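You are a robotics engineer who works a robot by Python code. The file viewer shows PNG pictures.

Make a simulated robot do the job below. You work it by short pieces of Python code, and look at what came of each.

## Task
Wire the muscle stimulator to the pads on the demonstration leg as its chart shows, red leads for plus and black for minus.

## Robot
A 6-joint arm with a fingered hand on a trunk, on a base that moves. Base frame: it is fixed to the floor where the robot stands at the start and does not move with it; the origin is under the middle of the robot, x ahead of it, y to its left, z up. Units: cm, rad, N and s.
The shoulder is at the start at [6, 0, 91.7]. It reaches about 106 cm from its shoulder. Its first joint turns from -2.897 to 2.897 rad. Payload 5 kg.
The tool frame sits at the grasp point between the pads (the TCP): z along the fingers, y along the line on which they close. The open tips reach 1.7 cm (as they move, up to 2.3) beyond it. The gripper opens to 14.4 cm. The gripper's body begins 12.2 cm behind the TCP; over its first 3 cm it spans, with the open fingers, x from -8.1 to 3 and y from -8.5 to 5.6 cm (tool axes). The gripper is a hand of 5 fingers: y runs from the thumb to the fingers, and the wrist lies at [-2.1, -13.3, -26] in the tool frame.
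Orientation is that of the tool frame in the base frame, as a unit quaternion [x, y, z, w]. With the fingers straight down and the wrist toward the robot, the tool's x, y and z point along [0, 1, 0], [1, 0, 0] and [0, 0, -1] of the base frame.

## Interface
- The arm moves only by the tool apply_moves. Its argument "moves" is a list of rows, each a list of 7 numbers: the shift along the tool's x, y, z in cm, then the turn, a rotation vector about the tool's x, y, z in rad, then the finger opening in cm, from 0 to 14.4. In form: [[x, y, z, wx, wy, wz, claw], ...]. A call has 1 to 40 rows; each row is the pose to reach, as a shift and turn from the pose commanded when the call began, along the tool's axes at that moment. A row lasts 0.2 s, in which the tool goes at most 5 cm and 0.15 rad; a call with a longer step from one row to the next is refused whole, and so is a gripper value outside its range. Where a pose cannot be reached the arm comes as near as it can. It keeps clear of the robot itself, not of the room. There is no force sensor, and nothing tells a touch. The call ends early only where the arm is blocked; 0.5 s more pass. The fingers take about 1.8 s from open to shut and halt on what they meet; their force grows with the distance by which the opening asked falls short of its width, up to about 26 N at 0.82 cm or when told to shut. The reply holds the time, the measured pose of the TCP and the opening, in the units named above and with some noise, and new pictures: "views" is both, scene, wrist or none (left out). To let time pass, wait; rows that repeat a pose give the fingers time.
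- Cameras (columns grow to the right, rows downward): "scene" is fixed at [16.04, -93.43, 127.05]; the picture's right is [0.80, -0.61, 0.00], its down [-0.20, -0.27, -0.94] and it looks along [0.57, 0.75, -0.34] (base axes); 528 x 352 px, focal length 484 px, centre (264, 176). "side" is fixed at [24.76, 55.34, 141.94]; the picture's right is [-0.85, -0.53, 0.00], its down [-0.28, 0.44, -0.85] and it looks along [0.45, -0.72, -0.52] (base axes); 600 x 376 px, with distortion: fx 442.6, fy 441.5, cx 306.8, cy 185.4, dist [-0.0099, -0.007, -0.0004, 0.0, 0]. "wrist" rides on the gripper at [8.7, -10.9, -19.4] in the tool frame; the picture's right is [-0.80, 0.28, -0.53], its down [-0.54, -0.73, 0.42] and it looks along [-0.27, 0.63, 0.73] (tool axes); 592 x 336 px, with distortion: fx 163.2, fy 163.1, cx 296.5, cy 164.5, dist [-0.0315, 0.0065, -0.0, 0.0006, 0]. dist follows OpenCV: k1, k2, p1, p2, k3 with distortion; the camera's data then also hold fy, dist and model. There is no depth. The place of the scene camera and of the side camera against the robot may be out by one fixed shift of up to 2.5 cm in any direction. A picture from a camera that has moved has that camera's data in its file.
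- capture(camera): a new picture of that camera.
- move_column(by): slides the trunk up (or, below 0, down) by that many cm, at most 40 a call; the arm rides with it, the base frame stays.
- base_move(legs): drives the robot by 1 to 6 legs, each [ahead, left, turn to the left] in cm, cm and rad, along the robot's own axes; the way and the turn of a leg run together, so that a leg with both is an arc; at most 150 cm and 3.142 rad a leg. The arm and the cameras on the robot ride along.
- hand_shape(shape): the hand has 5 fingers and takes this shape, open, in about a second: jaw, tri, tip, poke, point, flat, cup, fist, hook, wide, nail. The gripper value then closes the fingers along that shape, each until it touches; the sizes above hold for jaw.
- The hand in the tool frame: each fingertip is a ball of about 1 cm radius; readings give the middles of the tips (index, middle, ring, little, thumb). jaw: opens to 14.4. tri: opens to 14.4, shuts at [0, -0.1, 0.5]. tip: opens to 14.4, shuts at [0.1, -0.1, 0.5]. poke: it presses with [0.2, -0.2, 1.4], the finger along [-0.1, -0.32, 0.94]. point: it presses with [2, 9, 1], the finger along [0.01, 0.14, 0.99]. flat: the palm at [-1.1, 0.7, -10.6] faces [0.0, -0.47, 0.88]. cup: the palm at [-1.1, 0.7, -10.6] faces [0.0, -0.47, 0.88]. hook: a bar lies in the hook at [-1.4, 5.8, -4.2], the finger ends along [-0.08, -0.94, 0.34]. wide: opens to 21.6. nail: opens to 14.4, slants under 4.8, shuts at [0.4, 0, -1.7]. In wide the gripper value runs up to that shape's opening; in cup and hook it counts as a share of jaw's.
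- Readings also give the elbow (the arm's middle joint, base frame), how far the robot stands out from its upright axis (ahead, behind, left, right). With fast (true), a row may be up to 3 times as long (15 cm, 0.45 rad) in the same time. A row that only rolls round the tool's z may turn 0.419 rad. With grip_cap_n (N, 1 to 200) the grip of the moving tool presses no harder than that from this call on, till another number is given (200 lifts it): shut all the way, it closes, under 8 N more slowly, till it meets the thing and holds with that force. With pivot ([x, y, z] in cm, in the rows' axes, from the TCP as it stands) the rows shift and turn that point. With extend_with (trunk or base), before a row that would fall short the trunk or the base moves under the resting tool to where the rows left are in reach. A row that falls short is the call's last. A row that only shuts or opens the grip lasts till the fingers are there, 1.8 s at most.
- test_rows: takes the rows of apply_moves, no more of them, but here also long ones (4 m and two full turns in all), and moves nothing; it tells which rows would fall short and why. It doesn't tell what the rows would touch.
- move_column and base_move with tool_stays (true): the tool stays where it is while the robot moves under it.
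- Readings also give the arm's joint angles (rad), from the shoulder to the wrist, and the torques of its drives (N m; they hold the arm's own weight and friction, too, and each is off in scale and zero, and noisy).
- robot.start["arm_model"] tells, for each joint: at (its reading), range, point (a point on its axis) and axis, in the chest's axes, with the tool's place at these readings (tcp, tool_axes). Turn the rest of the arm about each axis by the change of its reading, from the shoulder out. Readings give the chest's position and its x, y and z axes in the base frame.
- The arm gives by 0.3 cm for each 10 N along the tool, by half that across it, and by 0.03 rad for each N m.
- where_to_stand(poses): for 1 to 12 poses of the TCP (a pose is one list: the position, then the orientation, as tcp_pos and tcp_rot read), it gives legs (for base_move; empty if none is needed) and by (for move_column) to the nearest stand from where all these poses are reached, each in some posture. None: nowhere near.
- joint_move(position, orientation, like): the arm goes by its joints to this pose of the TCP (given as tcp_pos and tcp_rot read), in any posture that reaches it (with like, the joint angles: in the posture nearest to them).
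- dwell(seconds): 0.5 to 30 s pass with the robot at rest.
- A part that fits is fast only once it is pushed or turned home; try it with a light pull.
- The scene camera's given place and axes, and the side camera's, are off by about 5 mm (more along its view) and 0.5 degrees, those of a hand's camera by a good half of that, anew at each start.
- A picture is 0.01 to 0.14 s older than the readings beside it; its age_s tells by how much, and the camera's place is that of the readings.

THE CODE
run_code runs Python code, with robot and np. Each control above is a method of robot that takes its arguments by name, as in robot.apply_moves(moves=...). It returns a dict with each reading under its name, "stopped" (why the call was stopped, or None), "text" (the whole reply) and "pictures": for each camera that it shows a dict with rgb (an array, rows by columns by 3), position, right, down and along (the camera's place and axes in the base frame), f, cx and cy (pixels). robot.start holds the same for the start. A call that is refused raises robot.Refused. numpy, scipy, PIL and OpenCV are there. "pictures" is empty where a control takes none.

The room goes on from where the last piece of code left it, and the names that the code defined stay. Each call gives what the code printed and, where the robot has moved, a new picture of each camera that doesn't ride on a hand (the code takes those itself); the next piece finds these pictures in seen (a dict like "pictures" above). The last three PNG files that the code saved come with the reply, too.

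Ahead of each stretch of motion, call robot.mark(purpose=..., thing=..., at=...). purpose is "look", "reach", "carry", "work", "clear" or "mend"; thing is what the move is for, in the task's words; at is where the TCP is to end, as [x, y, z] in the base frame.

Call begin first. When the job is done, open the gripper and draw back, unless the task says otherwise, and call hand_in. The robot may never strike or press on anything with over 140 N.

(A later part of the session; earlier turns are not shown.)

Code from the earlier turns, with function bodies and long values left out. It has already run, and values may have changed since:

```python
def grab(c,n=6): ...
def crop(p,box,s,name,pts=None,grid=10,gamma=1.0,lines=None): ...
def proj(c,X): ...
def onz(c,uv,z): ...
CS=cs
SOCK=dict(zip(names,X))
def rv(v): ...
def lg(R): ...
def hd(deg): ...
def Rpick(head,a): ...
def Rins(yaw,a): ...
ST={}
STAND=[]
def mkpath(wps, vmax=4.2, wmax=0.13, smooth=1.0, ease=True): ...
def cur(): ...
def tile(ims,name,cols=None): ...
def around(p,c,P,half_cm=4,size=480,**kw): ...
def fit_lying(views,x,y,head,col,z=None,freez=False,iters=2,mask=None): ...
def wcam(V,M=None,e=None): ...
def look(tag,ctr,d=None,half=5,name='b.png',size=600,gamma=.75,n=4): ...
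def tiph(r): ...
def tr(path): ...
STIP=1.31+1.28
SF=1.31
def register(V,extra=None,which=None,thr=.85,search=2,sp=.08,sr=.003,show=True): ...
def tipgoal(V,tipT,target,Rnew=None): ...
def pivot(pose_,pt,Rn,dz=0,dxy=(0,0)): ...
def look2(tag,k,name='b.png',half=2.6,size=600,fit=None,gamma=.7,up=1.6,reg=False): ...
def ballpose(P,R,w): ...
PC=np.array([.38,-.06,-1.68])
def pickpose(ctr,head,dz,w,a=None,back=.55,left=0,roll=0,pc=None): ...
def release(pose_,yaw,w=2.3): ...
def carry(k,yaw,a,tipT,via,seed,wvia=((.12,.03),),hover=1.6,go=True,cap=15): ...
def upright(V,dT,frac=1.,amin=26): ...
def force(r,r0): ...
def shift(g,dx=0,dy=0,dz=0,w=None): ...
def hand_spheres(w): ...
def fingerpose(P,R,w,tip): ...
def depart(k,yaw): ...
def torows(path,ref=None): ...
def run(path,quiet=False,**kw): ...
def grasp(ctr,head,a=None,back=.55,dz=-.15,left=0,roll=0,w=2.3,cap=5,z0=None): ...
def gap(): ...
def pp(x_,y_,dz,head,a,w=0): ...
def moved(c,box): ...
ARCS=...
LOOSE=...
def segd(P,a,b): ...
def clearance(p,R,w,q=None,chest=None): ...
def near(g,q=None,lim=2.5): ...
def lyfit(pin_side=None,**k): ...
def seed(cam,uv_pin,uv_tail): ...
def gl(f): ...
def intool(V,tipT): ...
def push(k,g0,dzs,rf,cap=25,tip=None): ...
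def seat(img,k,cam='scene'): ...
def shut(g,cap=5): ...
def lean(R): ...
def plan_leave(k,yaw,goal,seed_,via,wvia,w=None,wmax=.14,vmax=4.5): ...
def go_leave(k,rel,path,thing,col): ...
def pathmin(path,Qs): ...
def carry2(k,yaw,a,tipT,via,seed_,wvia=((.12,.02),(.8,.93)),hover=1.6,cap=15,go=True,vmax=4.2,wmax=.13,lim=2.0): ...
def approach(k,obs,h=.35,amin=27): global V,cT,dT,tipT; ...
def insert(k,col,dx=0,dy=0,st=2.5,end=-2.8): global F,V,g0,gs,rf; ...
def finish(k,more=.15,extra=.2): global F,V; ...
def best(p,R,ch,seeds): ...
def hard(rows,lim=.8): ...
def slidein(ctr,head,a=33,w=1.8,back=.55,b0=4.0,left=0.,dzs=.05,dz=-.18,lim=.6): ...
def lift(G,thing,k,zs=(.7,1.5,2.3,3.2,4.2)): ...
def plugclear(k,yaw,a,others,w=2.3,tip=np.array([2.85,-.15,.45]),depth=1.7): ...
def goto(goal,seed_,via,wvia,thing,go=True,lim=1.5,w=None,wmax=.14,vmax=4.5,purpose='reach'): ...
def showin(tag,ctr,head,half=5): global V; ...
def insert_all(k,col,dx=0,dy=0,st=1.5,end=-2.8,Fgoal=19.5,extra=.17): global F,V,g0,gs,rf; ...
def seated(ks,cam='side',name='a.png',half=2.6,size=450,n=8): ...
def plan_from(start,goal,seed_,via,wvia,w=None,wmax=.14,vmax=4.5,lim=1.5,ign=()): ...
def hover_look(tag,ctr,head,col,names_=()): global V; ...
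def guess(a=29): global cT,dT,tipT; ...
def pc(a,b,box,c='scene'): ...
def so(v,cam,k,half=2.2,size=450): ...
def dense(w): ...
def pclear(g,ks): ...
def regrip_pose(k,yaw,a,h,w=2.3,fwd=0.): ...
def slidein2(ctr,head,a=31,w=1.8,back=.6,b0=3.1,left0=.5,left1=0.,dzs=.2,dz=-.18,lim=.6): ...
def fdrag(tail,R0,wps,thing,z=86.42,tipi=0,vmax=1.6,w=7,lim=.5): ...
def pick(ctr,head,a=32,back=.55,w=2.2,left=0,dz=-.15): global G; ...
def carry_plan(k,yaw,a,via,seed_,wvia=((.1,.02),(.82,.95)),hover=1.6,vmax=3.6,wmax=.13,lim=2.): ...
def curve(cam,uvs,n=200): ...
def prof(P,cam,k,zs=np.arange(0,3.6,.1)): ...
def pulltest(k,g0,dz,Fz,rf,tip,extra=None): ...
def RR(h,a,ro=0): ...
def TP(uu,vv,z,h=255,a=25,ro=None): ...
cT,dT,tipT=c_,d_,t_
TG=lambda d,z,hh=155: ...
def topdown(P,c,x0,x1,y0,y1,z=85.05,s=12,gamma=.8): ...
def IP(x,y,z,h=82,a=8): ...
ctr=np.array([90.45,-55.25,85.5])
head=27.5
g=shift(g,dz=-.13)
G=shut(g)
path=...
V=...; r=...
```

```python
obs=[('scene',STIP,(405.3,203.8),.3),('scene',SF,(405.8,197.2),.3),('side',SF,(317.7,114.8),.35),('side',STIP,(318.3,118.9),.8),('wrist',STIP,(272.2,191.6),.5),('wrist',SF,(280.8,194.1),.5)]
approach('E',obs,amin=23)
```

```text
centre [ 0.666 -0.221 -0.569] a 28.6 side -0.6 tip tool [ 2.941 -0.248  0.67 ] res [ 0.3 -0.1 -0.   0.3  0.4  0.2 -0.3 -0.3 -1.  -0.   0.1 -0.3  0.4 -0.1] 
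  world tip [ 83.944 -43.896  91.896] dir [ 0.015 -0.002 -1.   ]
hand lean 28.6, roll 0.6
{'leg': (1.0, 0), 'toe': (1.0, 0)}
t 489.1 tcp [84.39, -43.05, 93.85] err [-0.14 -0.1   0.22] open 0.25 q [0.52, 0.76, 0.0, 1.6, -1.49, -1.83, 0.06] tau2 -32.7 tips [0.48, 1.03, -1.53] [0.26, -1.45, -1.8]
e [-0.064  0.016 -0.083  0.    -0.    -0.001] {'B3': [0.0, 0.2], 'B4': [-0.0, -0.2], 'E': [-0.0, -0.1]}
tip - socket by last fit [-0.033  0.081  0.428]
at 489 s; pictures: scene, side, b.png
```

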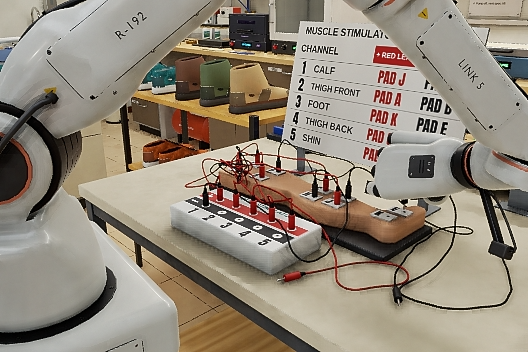

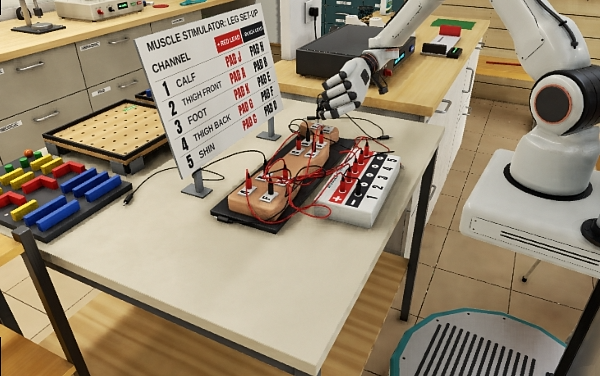

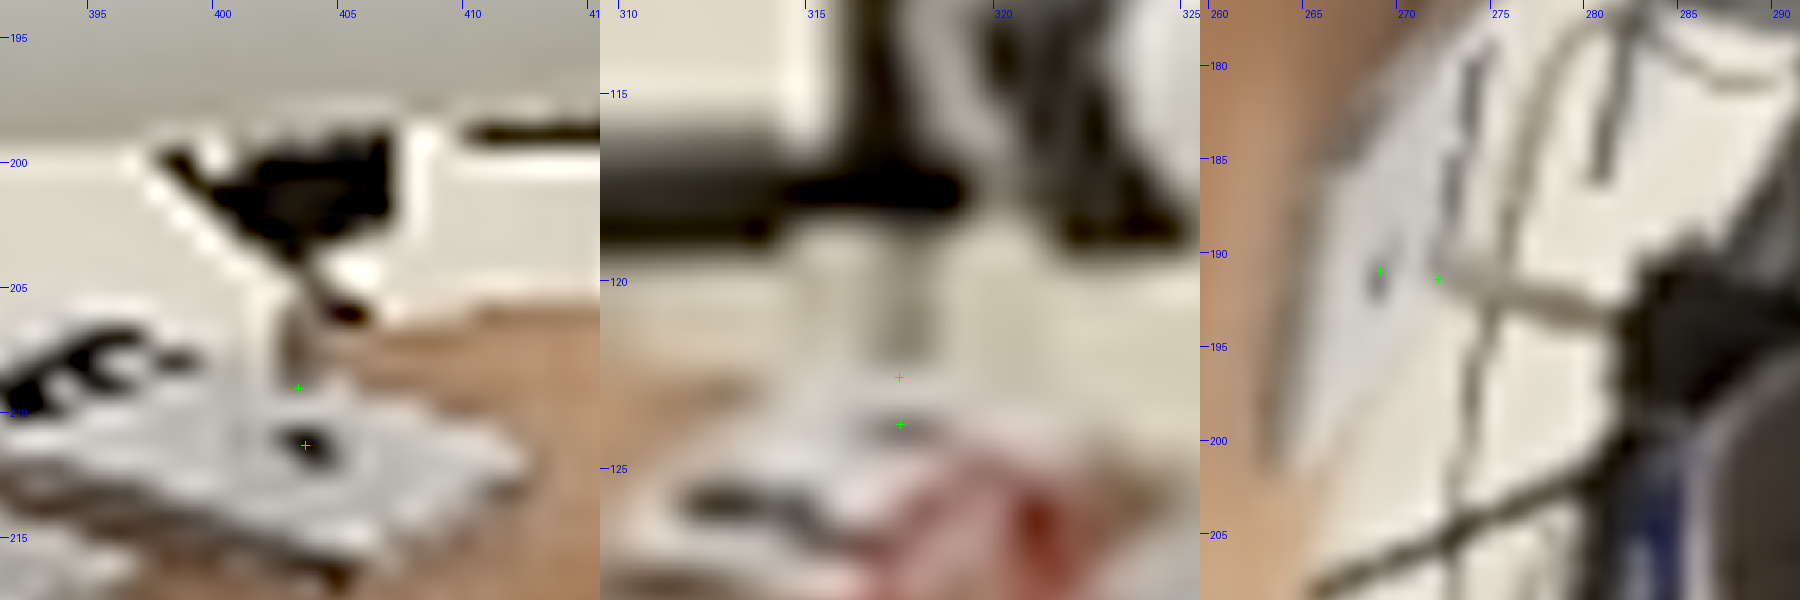

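```python
print(insert_all('E','black',dx=.07,dy=-.08,st=0,end=-2.6,Fgoal=18))
```

```text
lean of plug 0.1 deg
first F [0.  0.5 3.4] [ 0.1   0.05 -0.55]
dz -2.60 F [-0.1 -0.4 16.2] tip-sock [ 0.08 -0.13 -1.66] tiph-sock [1.45 1.93] gap 2.44
pull F [ 0.3 -1.7 -6.1] tip-sock [ 0.16  0.07 -1.57] gap 2.54
True
at 493 s; pictures: scene, side, b.png
```

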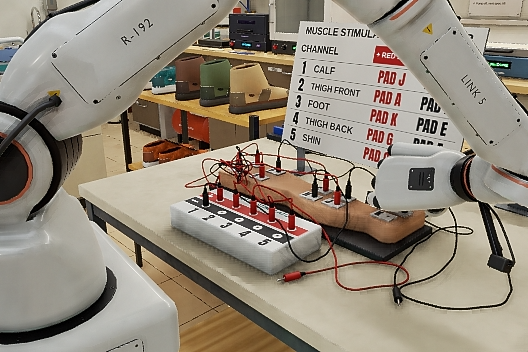

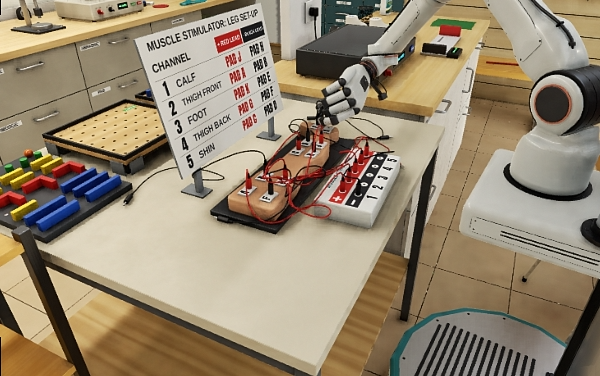

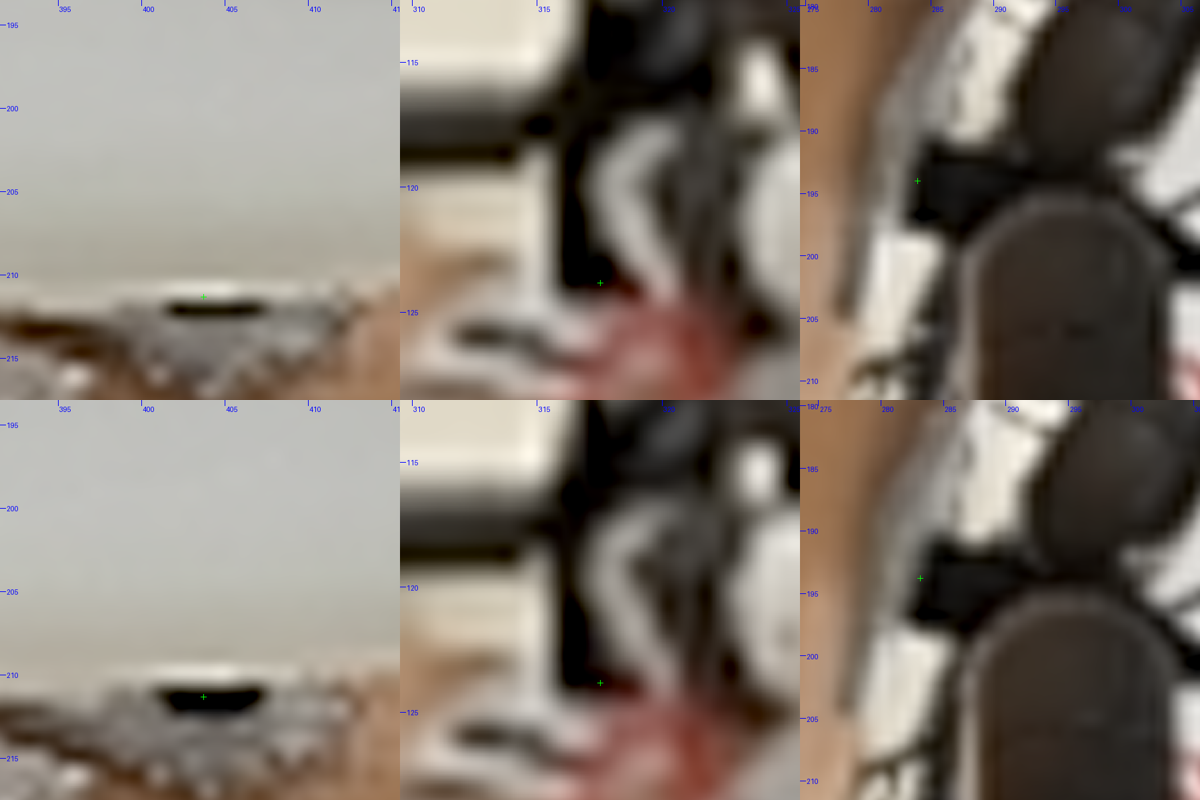

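```python
STAND.append('E')
C_=grab('scene',10); S=grab('side',10)
tile([topdown(C_,CS['scene'],52,100,-74,-32,s=18),topdown(S,CS['side'],52,100,-74,-32,s=18)],'a.png')
crop(C_,(260,200,460,330),7,'b.png',gamma=.85,grid=10)
```

```text
at 493 s; pictures: a.png, b.png
```

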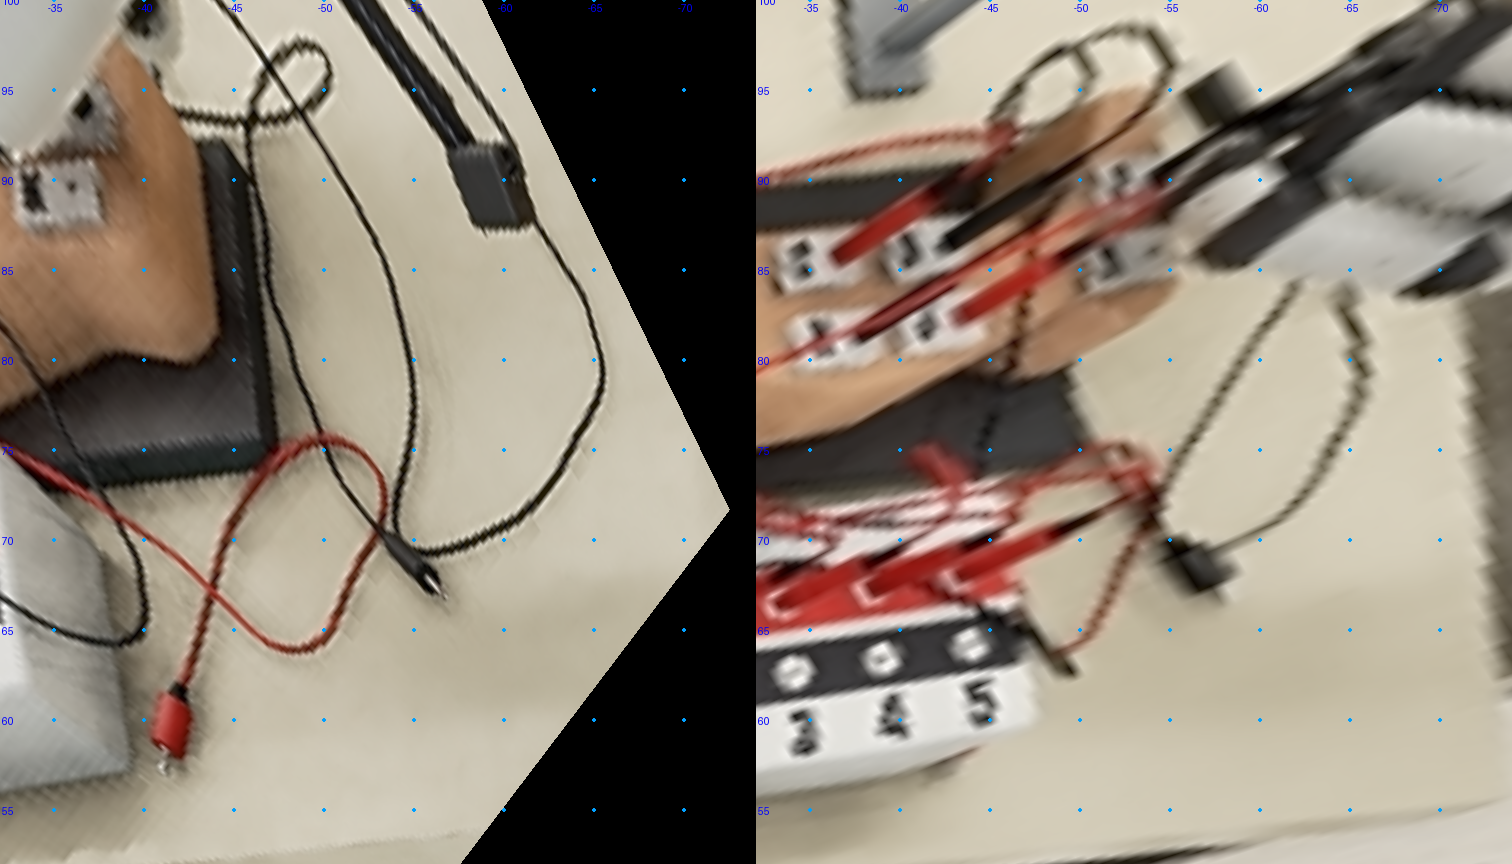

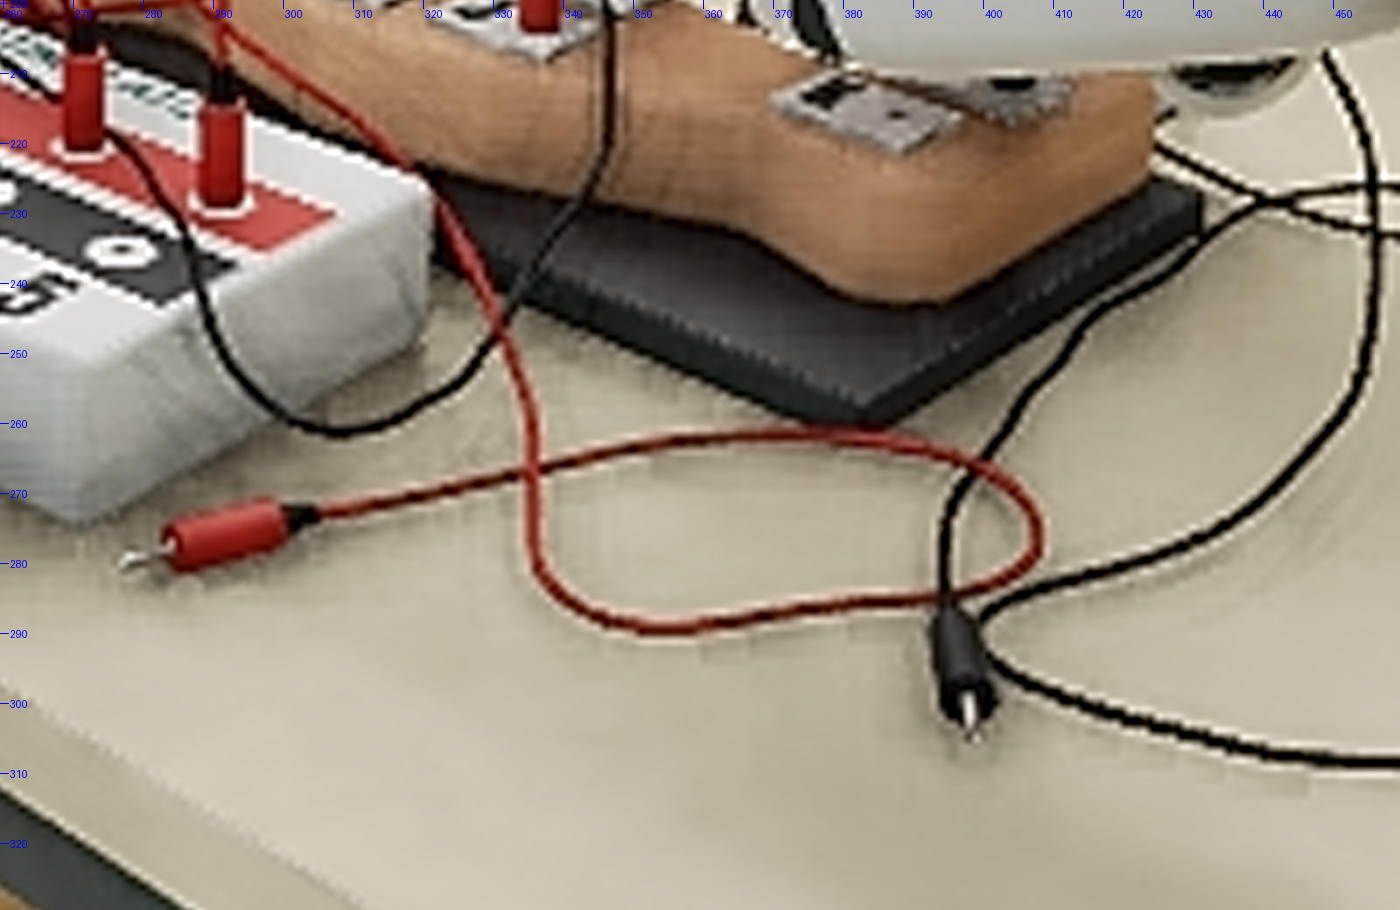

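```python
xy,h=seed(CS['scene'],(275.3,280),(303.5,273)); o=fit_lying([(C_,CS['scene'])],xy[0],xy[1],h,'r',iters=3); print(xy,h,o)
ctr,head=o[0],o[1]; LOOSE['RE1']=(ctr,head)
ARCS['E']=[(83.85,-43.8,94),(84.5,-45,96),(85,-52,94),(79,-58,87)]
for dh in (0,-15,-30,-45):
  for a in (20,30):
    gp=pickpose(ctr,head+dh,-.15,1.8,a=a); print(dh,a,near(gp,None,1.5))
tail=ctr-2.2*hd(head)
for dh in (0,-15,-30):
    for w in (2.2,7):
        S_,rad=hand_spheres(w); g_=fingerpose([*(tail+1.25*hd(head-90))[:2],86.2],Rpick(head+dh,25),w,S_[0]); print('push',dh,w,near(g_,None,1.5))
```

```text
[ 58.993 -41.976] 167.85018546286136 (array([ 59.182, -42.137,  85.509]), np.float64(167.3043134779623), np.float64(0.21532506633879525))
0 20 {'stim': (-1.7, 2), 'plugR5': (1.3, 19), 'arcB1': (0.6, 13), 'arcH': (-0.3, 14), 'RE1': (0.4, 6)}
0 30 {'stim': (-1.8, 2), 'plugR5': (1.1, 3), 'arcB1': (-0.4, 22), 'arcH': (-0.3, 14), 'RE1': (0.4, 6)}
-15 20 {'stim': (-1.1, 2), 'plugR5': (1.2, 3), 'arcB1': (-0.2, 21), 'arcH': (-0.8, 17), 'RE1': (0.2, 0)}
-15 30 {'stim': (-0.8, 2), 'plugR5': (1.2, 3), 'arcB1': (-0.5, 21), 'arcH': (-0.2, 17), 'RE1': (0.3, 0)}
-30 20 {'stim': (-0.2, 3), 'arcB1': (-0.4, 21), 'arcH': (-0.6, 16), 'RE1': (-0.0, 0)}
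-30 30 {'stim': (0.2, 3), 'arcB1': (-0.5, 21), 'arcH': (0.1, 16), 'RE1': (-0.0, 0)}
-45 20 {'stim': (1.2, 3), 'arcB1': (-0.9, 3), 'arcH': (-0.9, 19), 'RE1': (-0.4, 0)}
-45 30 {'arcB1': (-0.9, 3), 'arcH': (-0.8, 19), 'RE1': (-0.3, 0)}
push 0 2.2 {'stim': (-0.5, 3), 'plugR5': (1.3, 3), 'arcB1': (0.3, 22), 'arcH': (-1.0, 17), 'RE1': (0.1, 0)}
push 0 7 {'arcB1': (-0.5, 20), 'arcH': (0.6, 16), 'RE1': (0.1, 0)}
push -15 2.2 {'stim': (-0.2, 3), 'arcB1': (-1.0, 21), 'arcH': (-1.0, 16), 'RE1': (0.1, 0)}
push -15 7 {'arcB1': (-0.8, 20), 'arcH': (0.8, 19), 'RE1': (0.1, 0)}
push -30 2.2 {'stim': (0.6, 3), 'arcB1': (-1.0, 3), 'arcH': (-0.2, 19), 'RE1': (0.1, 0)}
push -30 7 {'arcB1': (-0.9, 19), 'arcH': (1.0, 19), 'RE1': (0.1, 0)}
at 493 s; pictures: none, as the robot has not moved
```

```python
hh=140
print(near(pickpose(ctr,hh,-.15,2.0,a=31,back=.55,left=.3),None,1.5))
goal=pickpose(ctr,hh,3.0,2.0,a=31,back=.9,left=.6)
n=ST['neutral']; rel=[n]+release(n,38)
path=plan_from(rel[-1],goal,[0.55,0.55,0,1.95,-2.,-1.45,1.8],[(.14,(81,-46.5,98.5)),(.45,(72,-49,101)),(.75,(62,-46,97)),(.9,(60,-43.8,92))],((.12,.02),(.84,.97)),ign=('arcB1','arcR5','arcH','arcE','arcR3','RE1'),lim=1.0)
if path and tr(rel+path):
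    r=go_leave('pad E',rel,path,'free red plug of socket 3','black')
    hover_look('RE1 hover',ctr,head,'r')
```

```text
{'stim': (0.2, 3), 'arcB1': (-0.6, 21), 'arcH': (0.1, 16), 'RE1': (-0.1, 0)}
rows 18 margin [2.24 1.34 0.45 0.89 1.03 1.28] q6 [-1.83 -1.38] qend [ 0.58  0.48  0.    2.09 -1.97 -1.38  1.72]
  near: {'table': (3.14, 0, 17), 'stim': (1.26, 1, 17), 'plugR5': (2.74, 3, 17), 'plugE': (2.29, 0, 0), 'arcB1': (-0.66, 20, 17), 'arcR5': (3.16, 3, 17), 'arcH': (0.95, 16, 17), 'arcE': (0.53, 7, 0), 'RE1': (2.21, 0, 17)}
every row is in reach
gap 4.58
t 499.0 tcp [58.89, -42.9, 87.88] err [-0.22 -0.12  0.21] open 2.03 q [0.58, 0.47, 0.0, 2.09, -1.98, -1.38, 1.73] tau2 -24.9 tips [0.37, 2.15, -1.59] [0.35, -2.04, -1.8]
wrist fit (array([ 59.249, -42.311,  85.509]), np.float64(173.56780807995486), np.float64(0.27241688117517804))
at 499 s; pictures: scene, side, b.png
```

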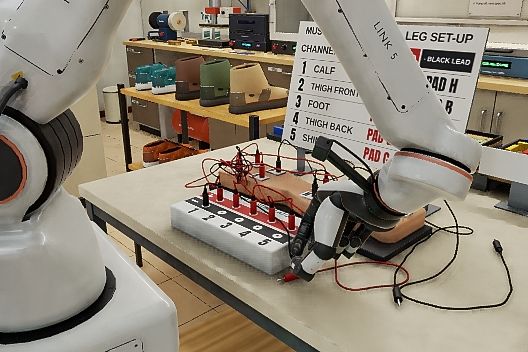

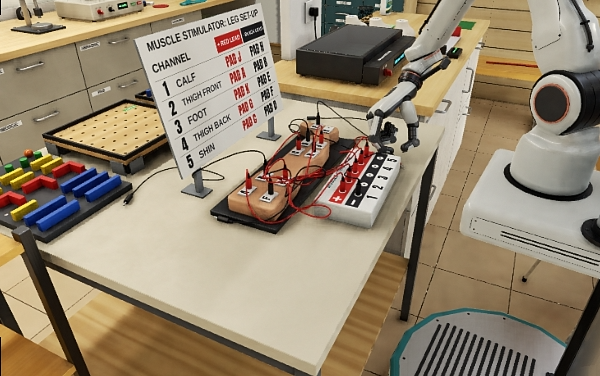

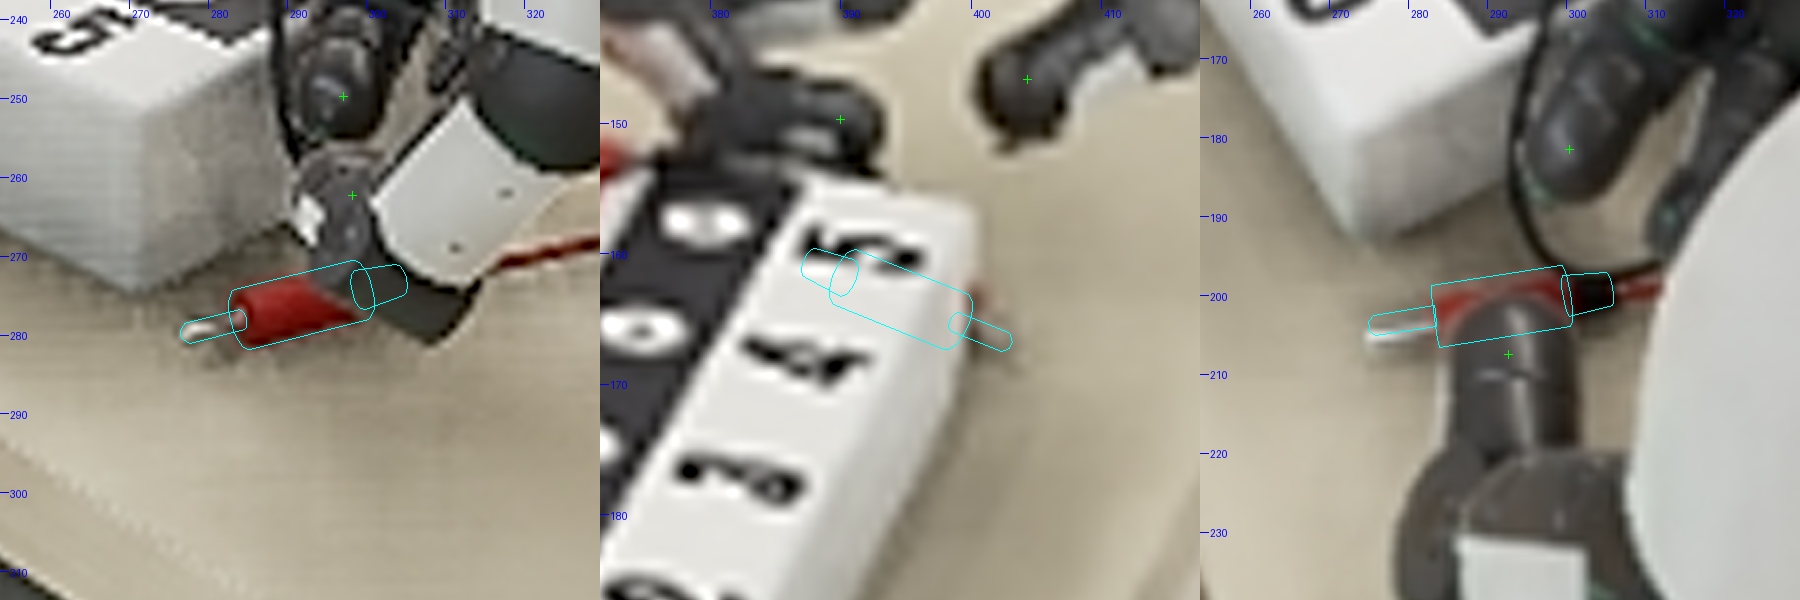

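```python
cw=wcam(V)
cwv=curve(None,[(298,163),(295,172),(293.5,182),(294.5,190),(298,195.5),(304,197.5),(311,196)])
cs=curve(None,[(284,230),(287,243),(292,254),(300,260),(308,261.5),(318,258),(326,252),(330,245)])
for u_ in cwv[::25].tolist()+[cwv[-1]]:
    zz=np.linspace(85.1,92,139); P=np.array([onz(cw,np.array(u_),z) for z in zz]); d=np.array([np.linalg.norm(cs-proj(CS['scene'],p),axis=1).min() for p in P]); i=d.argmin(); print(np.round(u_,1),P[i].round(2),d[i].round(2),proj(CS['side'],P[i]).round(1),proj(CS['scene'],P[i]).round(1))
ft=np.array(ST['r']['fingertips'])[[0,4]]@ST['R'].T+ST['p']; print(ft)
tile([around(C_,CS['scene'],np.array([61,-42,87.5]),6,700,gamma=.8,grid=5),around(V['scene'],CS['scene'],np.array([61,-42,87.5]),6,700,gamma=.8,grid=5)],'a.png')
tile([around(S,CS['side'],np.array([61,-42,87.5]),6,700,gamma=.8,grid=5),around(V['side'],CS['side'],np.array([61,-42,87.5]),6,700,gamma=.8,grid=5)],'b.png')
```

```text
[298. 163.] [ 62.28 -37.29  88.1 ] 0.02 [376.9 159.2] [287.4 244. ]
[295.7 169.8] [ 61.12 -38.91  88.75] 0.13 [383.9 155.6] [288.4 246.2]
[294.2 177.1] [ 60.26 -40.29  89.05] 0.11 [389.3 153.3] [289.8 249.5]
[293.8 184.1] [ 59.71 -41.39  89.05] 0.07 [393.  152.1] [291.6 253.2]
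[294.6 190.1] [ 59.4  -42.39  89.15] 0.08 [395.6 150.6] [294.3 255.8]
[297.2 194.2] [ 59.53 -43.02  88.95] 0.1 [396.  150.2] [297.6 258.3]
[301.1 196.5] [ 59.97 -43.41  88.65] 0.11 [394.9 150.3] [301.4 260.2]
[305.9 197.1] [ 60.65 -43.6   88.35] 0.03 [392.7 150.4] [305.5 261.1]
[311. 196.] [ 61.5  -43.59  88.05] 0.07 [389.5 150.6] [309.5 261. ]
[[ 60.655 -41.566  89.427]
 [ 58.059 -44.857  89.613]]
at 499 s; pictures: a.png, b.png
```

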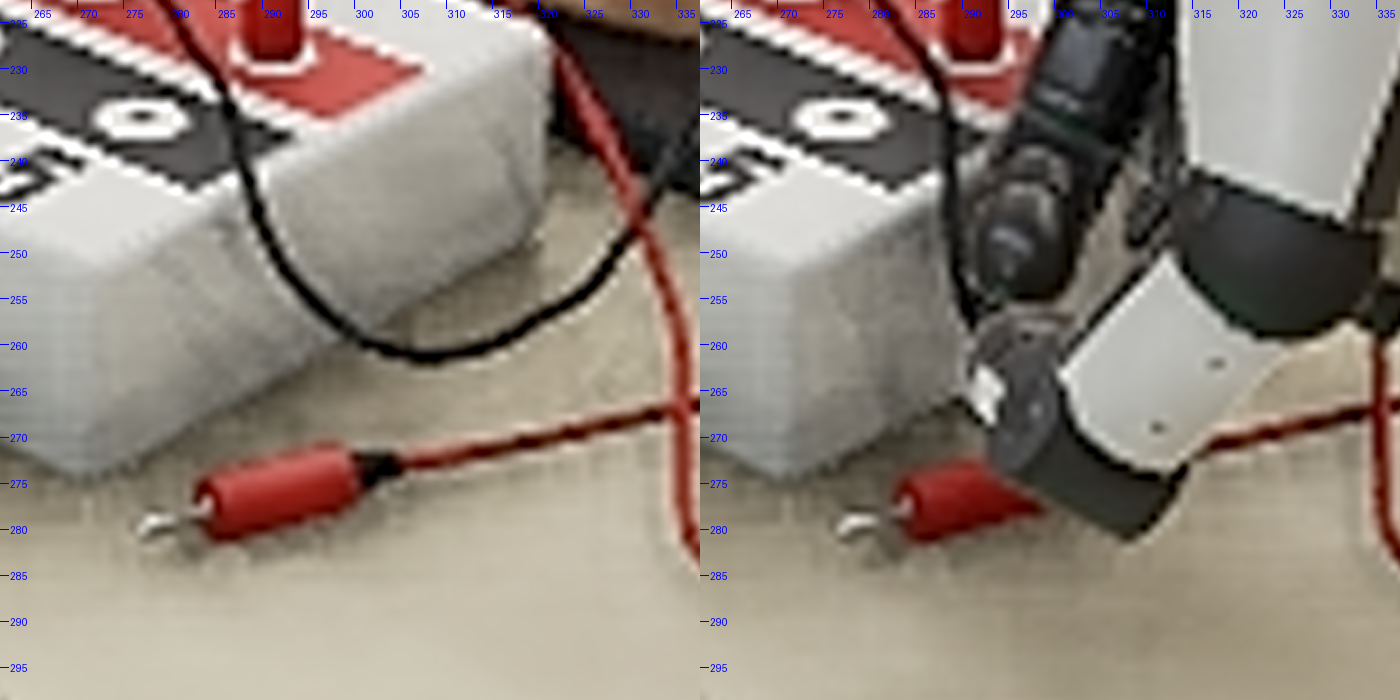

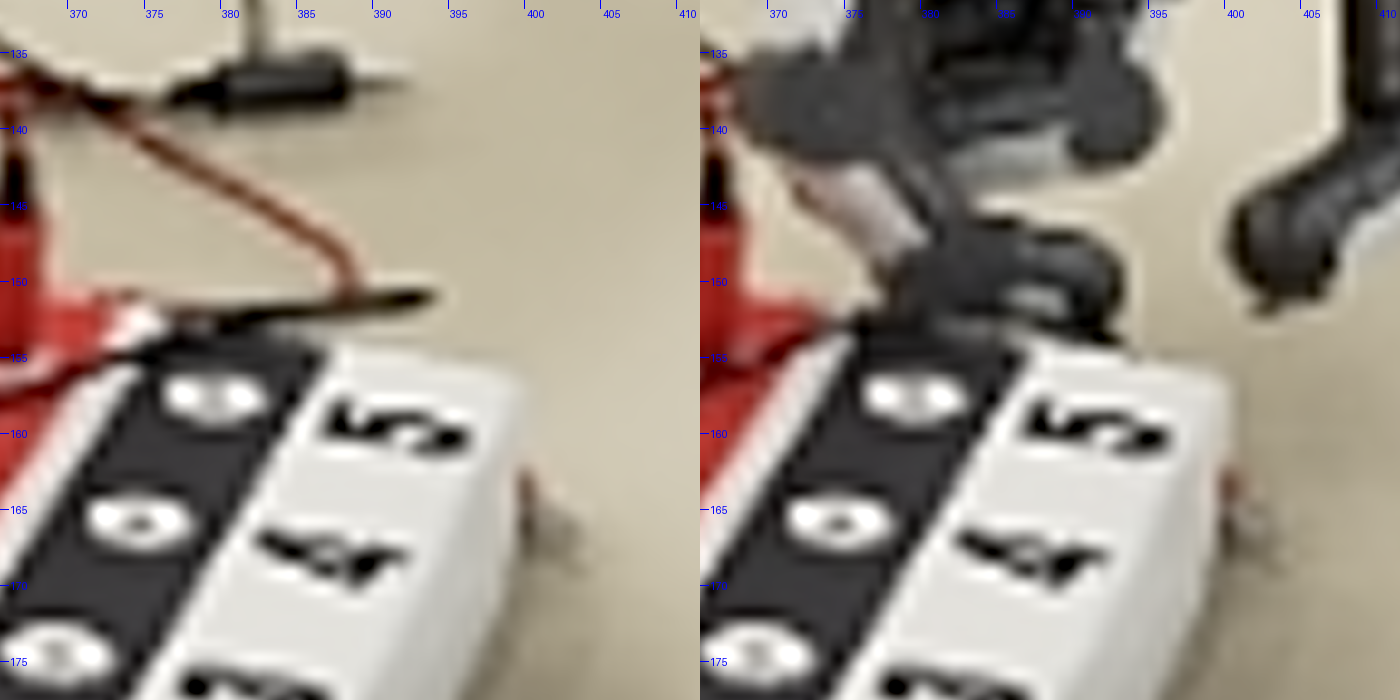

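```python
off=(ST['p']-ST['cp'])*.7; off[2]=.15; rf=ST['r']
def XP(x,y,z,w,h=150,a=25,ro=3): return fingerpose(np.array([x,y,z])-off,RR(h,a,ro),w,hand_spheres(w)[0][0])
c0=cur()
rows=[shift(c0,-.1,-.6,1.0),XP(60.4,-44.4,91.4,3.6,143,29,1),XP(60.3,-46,91.4,5.3,147,27,2),XP(60.3,-46.4,90.6,7),XP(60.3,-46.4,89,7),XP(60.3,-46,87.7,7)]
rows+=mkpath([rows[-1],XP(60.8,-41.0,87.5,7)],vmax=1.6)+[XP(60.8,-40.9,86.8,7),XP(60.8,-40.9,86.25,7)]
print([ {k:v_ for k,v_ in near(g_,None,1.0).items() if not k.startswith('arc')} for g_ in rows])
robot.mark(purpose='work',thing='red plug pushed clear of the stimulator',at=XP(60,-47.5,86.2,7)[0].tolist())
if hard(rows,.5) and tr(rows):
    r=run(rows); print(tiph(r),force(r,rf).round(1)); showin('RE1 behind',ctr,head,half=7)
```

```text
[{}, {}, {}, {}, {}, {}, {}, {}, {'RE1': (0.6, 0)}, {'RE1': (0.4, 0)}, {'RE1': (0.7, 0)}, {'RE1': (0.8, 0)}, {'RE1': (0.4, 0)}, {'RE1': (0.2, 0)}]
every row is in reach
t 502.1 tcp [58.8, -44.98, 86.79] err [-0.05 -0.1  -0.  ] open 7.07 q [0.54, 0.46, 0.0, 2.06, -2.11, -1.34, 1.65] tau2 -25.0 tips [-0.02, 4.44, 0.49] [0.02, -4.63, 0.34]
[86.094 86.745] [ 0.1  0.6 -0.6]
at 502 s; pictures: scene, side, b.png
```

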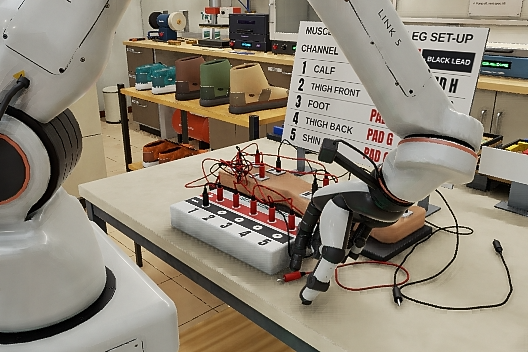

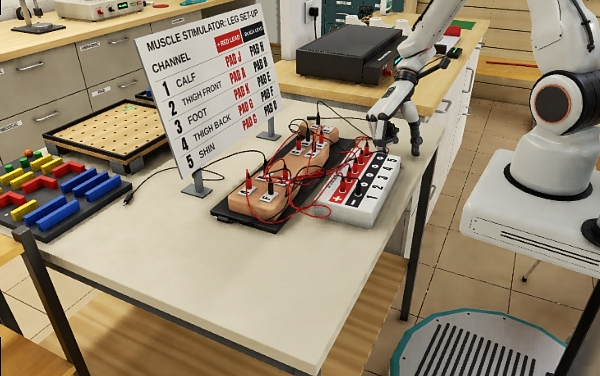

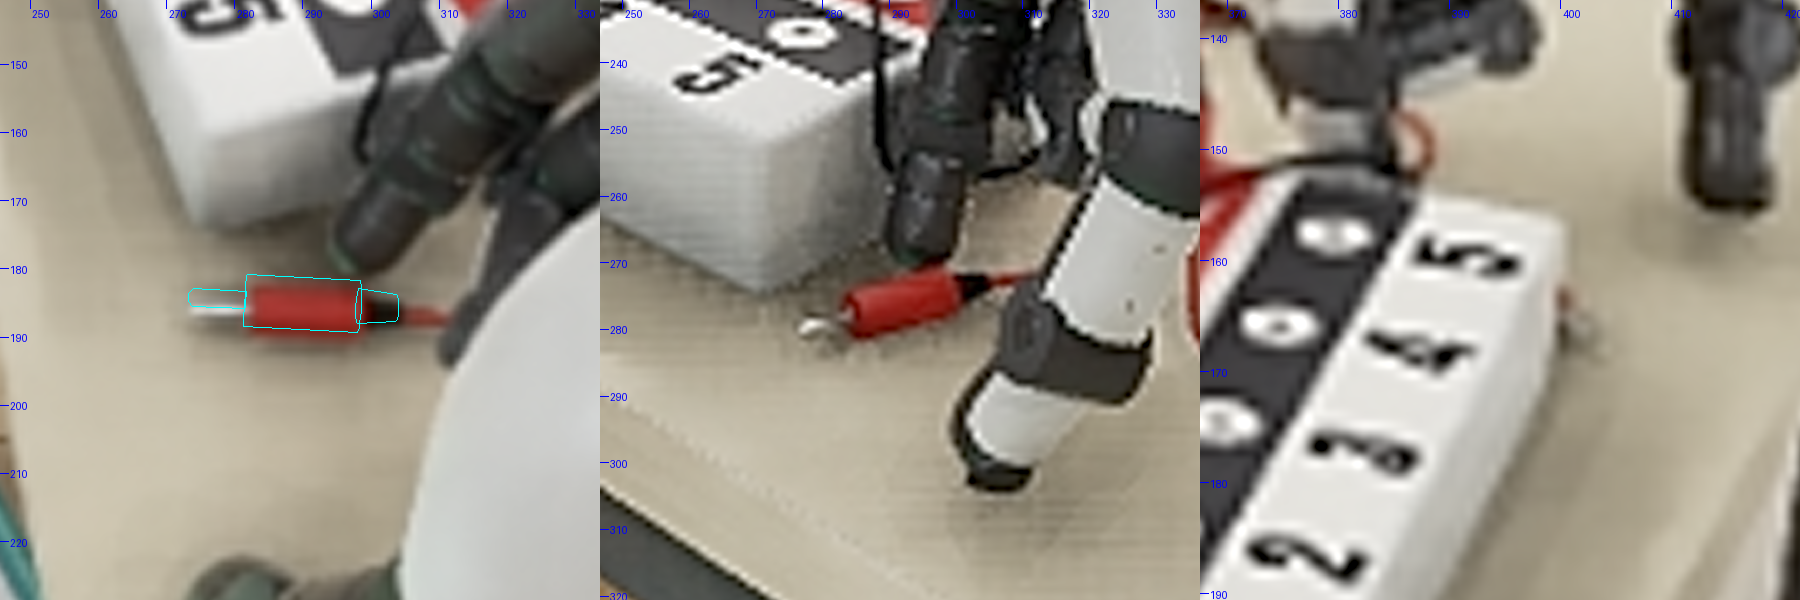

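```python
rows=mkpath([cur(),XP(60.2,-43.5,86.3,7),XP(59.7,-46.2,86.3,7)],vmax=1.3)
r=run(rows); print(tiph(r)); showin('RE1 pushed',ctr+[0,-4,0],head,half=7)
```

```text
t 504.1 tcp [57.67, -50.3, 86.96] err [-0.08 -0.12  0.12] open 7.07 q [0.65, 0.5, 0.0, 1.99, -2.15, -1.42, 1.64] tau2 -25.2 tips [-0.02, 4.44, 0.49] [0.02, -4.63, 0.34]
[86.254 86.925]
at 504 s; pictures: scene, side, b.png
```

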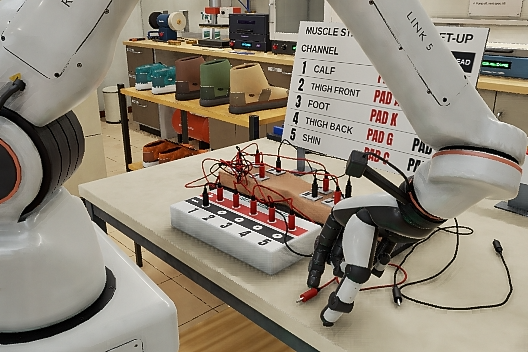

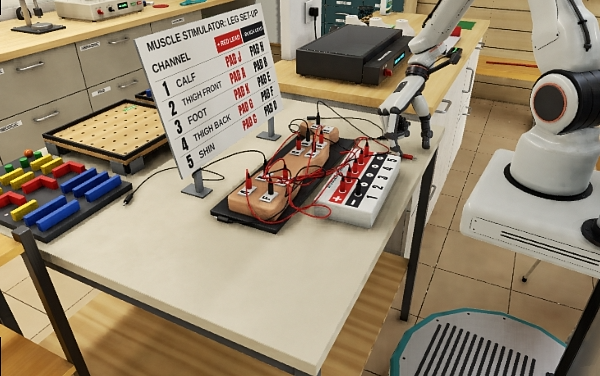

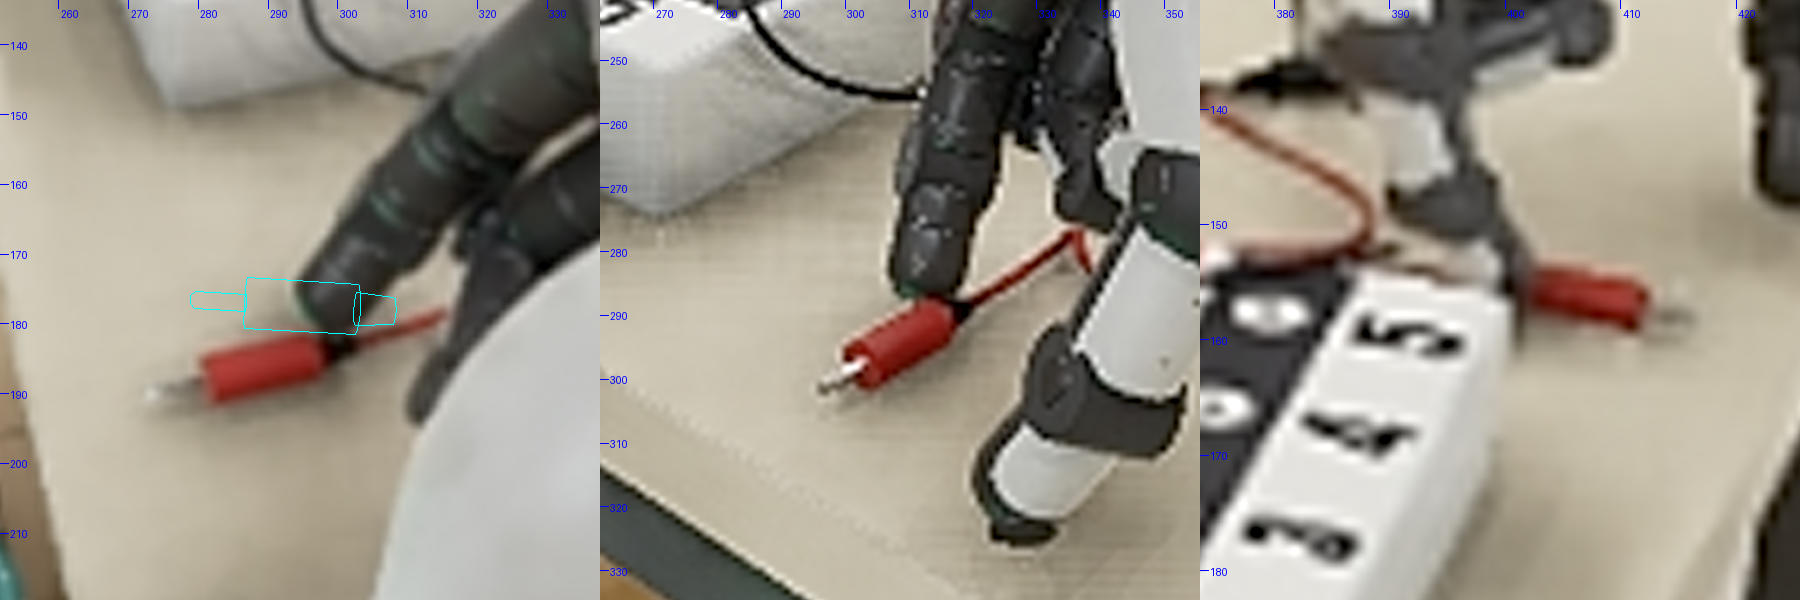

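```python
xy,h=seed(CS['scene'],(295.5,301.5),(319.5,289)); o=fit_lying([(V['scene'],CS['scene']),(V['wrist'],wcam(V))],xy[0],xy[1],h,'r',iters=3); print(xy,h,o)
ctr,head=o[0],o[1]; LOOSE['RE1']=(ctr,head)
goal=pickpose(ctr,head-10,2.2,2.2,a=31)
print(near(pickpose(ctr,head-10,-.15,2.2,a=31),None,2))
c0=cur(); rows=[shift(c0,dz=.9)]+mkpath([shift(c0,dz=.9),(c0[0]*.6+goal[0]*.4+[0,0,1.6],c0[1]@rv(lg(c0[1].T@goal[1])*.4),4.8),goal],vmax=1.6)
if hard(rows,.8) and tr(rows):
    robot.mark(purpose='reach',thing='free red plug of socket 3',at=goal[0].tolist())
    r=run(rows,grip_cap_n=12); hover_look('RE1 hover2',ctr,head,'r')
```

```text
[ 57.84  -47.468] -176.44488720362358 (array([ 58.021, -47.541,  85.509]), np.float64(-173.1122849981101), np.float64(0.22690245153765595))
{'arcB1': (-1.3, 21), 'arcH': (0.1, 16), 'RE1': (0.5, 0)}
every row is in reach
t 506.0 tcp [57.99, -47.66, 86.99] err [-0.04 -0.18  0.12] open 2.58 q [0.46, 0.65, 0.0, 1.8, -2.22, -1.71, 1.66] tau2 -28.8 tips [0.31, 2.37, -1.51] [0.28, -2.4, -1.77]
wrist fit (array([ 57.935, -47.172,  85.509]), np.float64(-169.6017019833262), np.float64(0.1637157707253022))
at 506 s; pictures: scene, side, b.png
```

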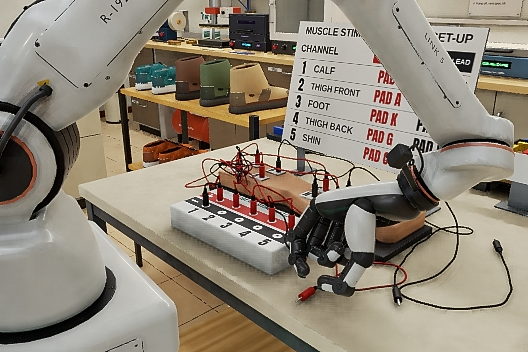

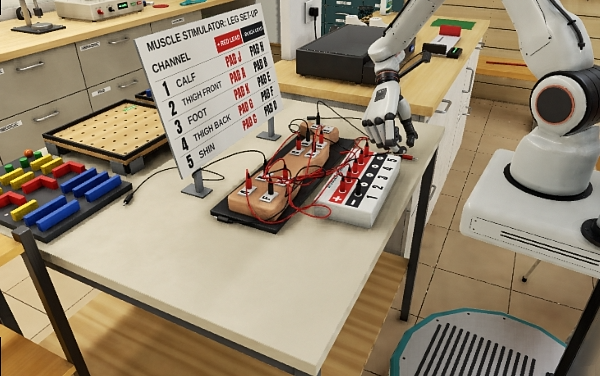

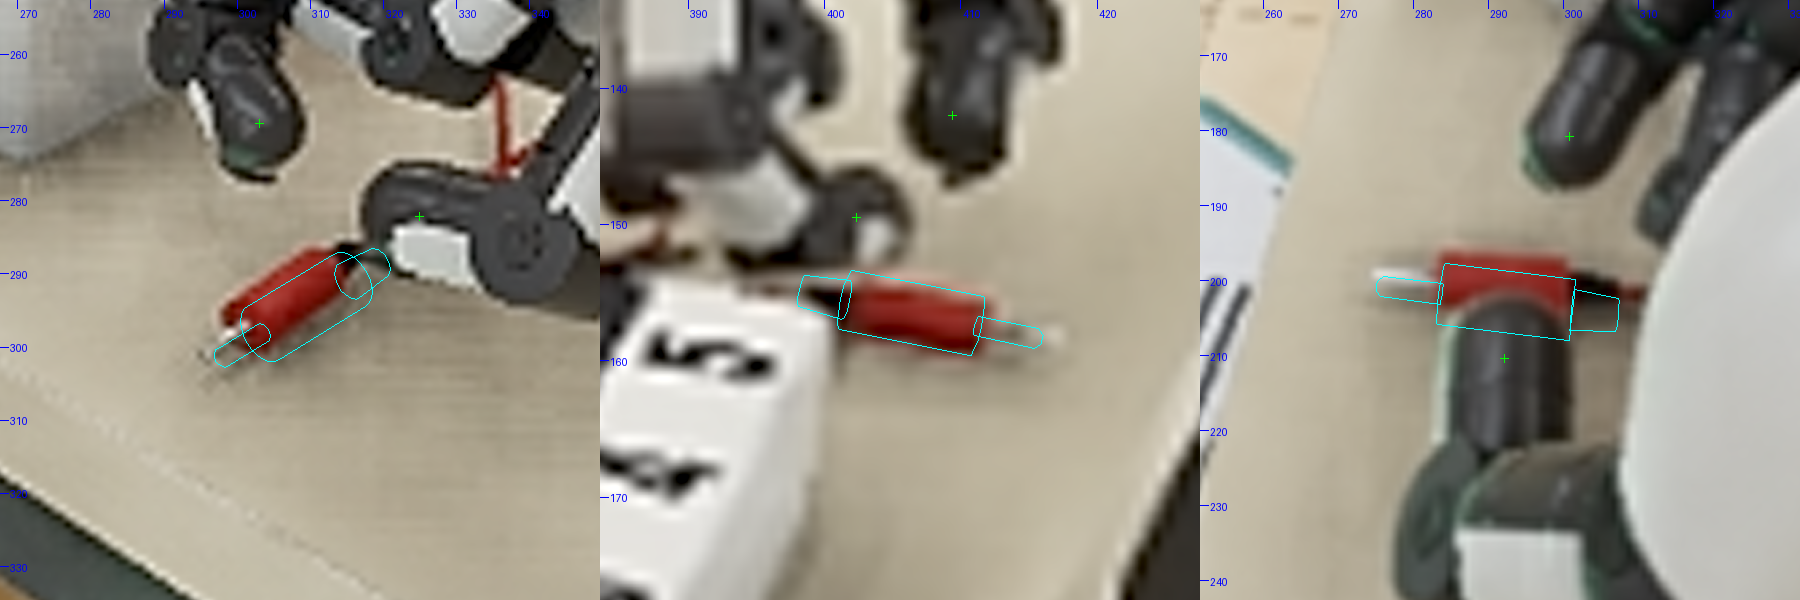

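```python
ctr=np.array([57.93,-47.2,85.5]); head=181
ok=pick(ctr,head,a=31,back=.65,dz=-.22); print(ok)
if not ok and 2.95<gap()<3.4: r=run([G,G],quiet=True,grip_cap_n=9); ok=2.45<gap()<3.0; print(gap())
if ok: lift(G,'red plug to pad K','K')
V=look('RE1 lifted',ST['p']+ST['R']@PC+[3,0,0],half=11)
```

```text
down [86.127 86.255] F [1.1 0.1 1.6]
shut [86.233 86.22 ] F [0.7 0.8 0.5] gap 2.61 [ 0.56  0.99 -1.63] [ 0.28 -1.62 -1.77] 0.33
True
t 510.7 tcp [57.93, -47.25, 88.8] err [-0.13 -0.2   0.15] open 0.26 q [0.43, 0.62, 0.0, 1.8, -2.22, -1.77, 1.68] tau2 -27.9 tips [0.5, 1.07, -1.53] [0.32, -1.53, -1.82]
gap 2.6
at 511 s; pictures: scene, side, b.png
```

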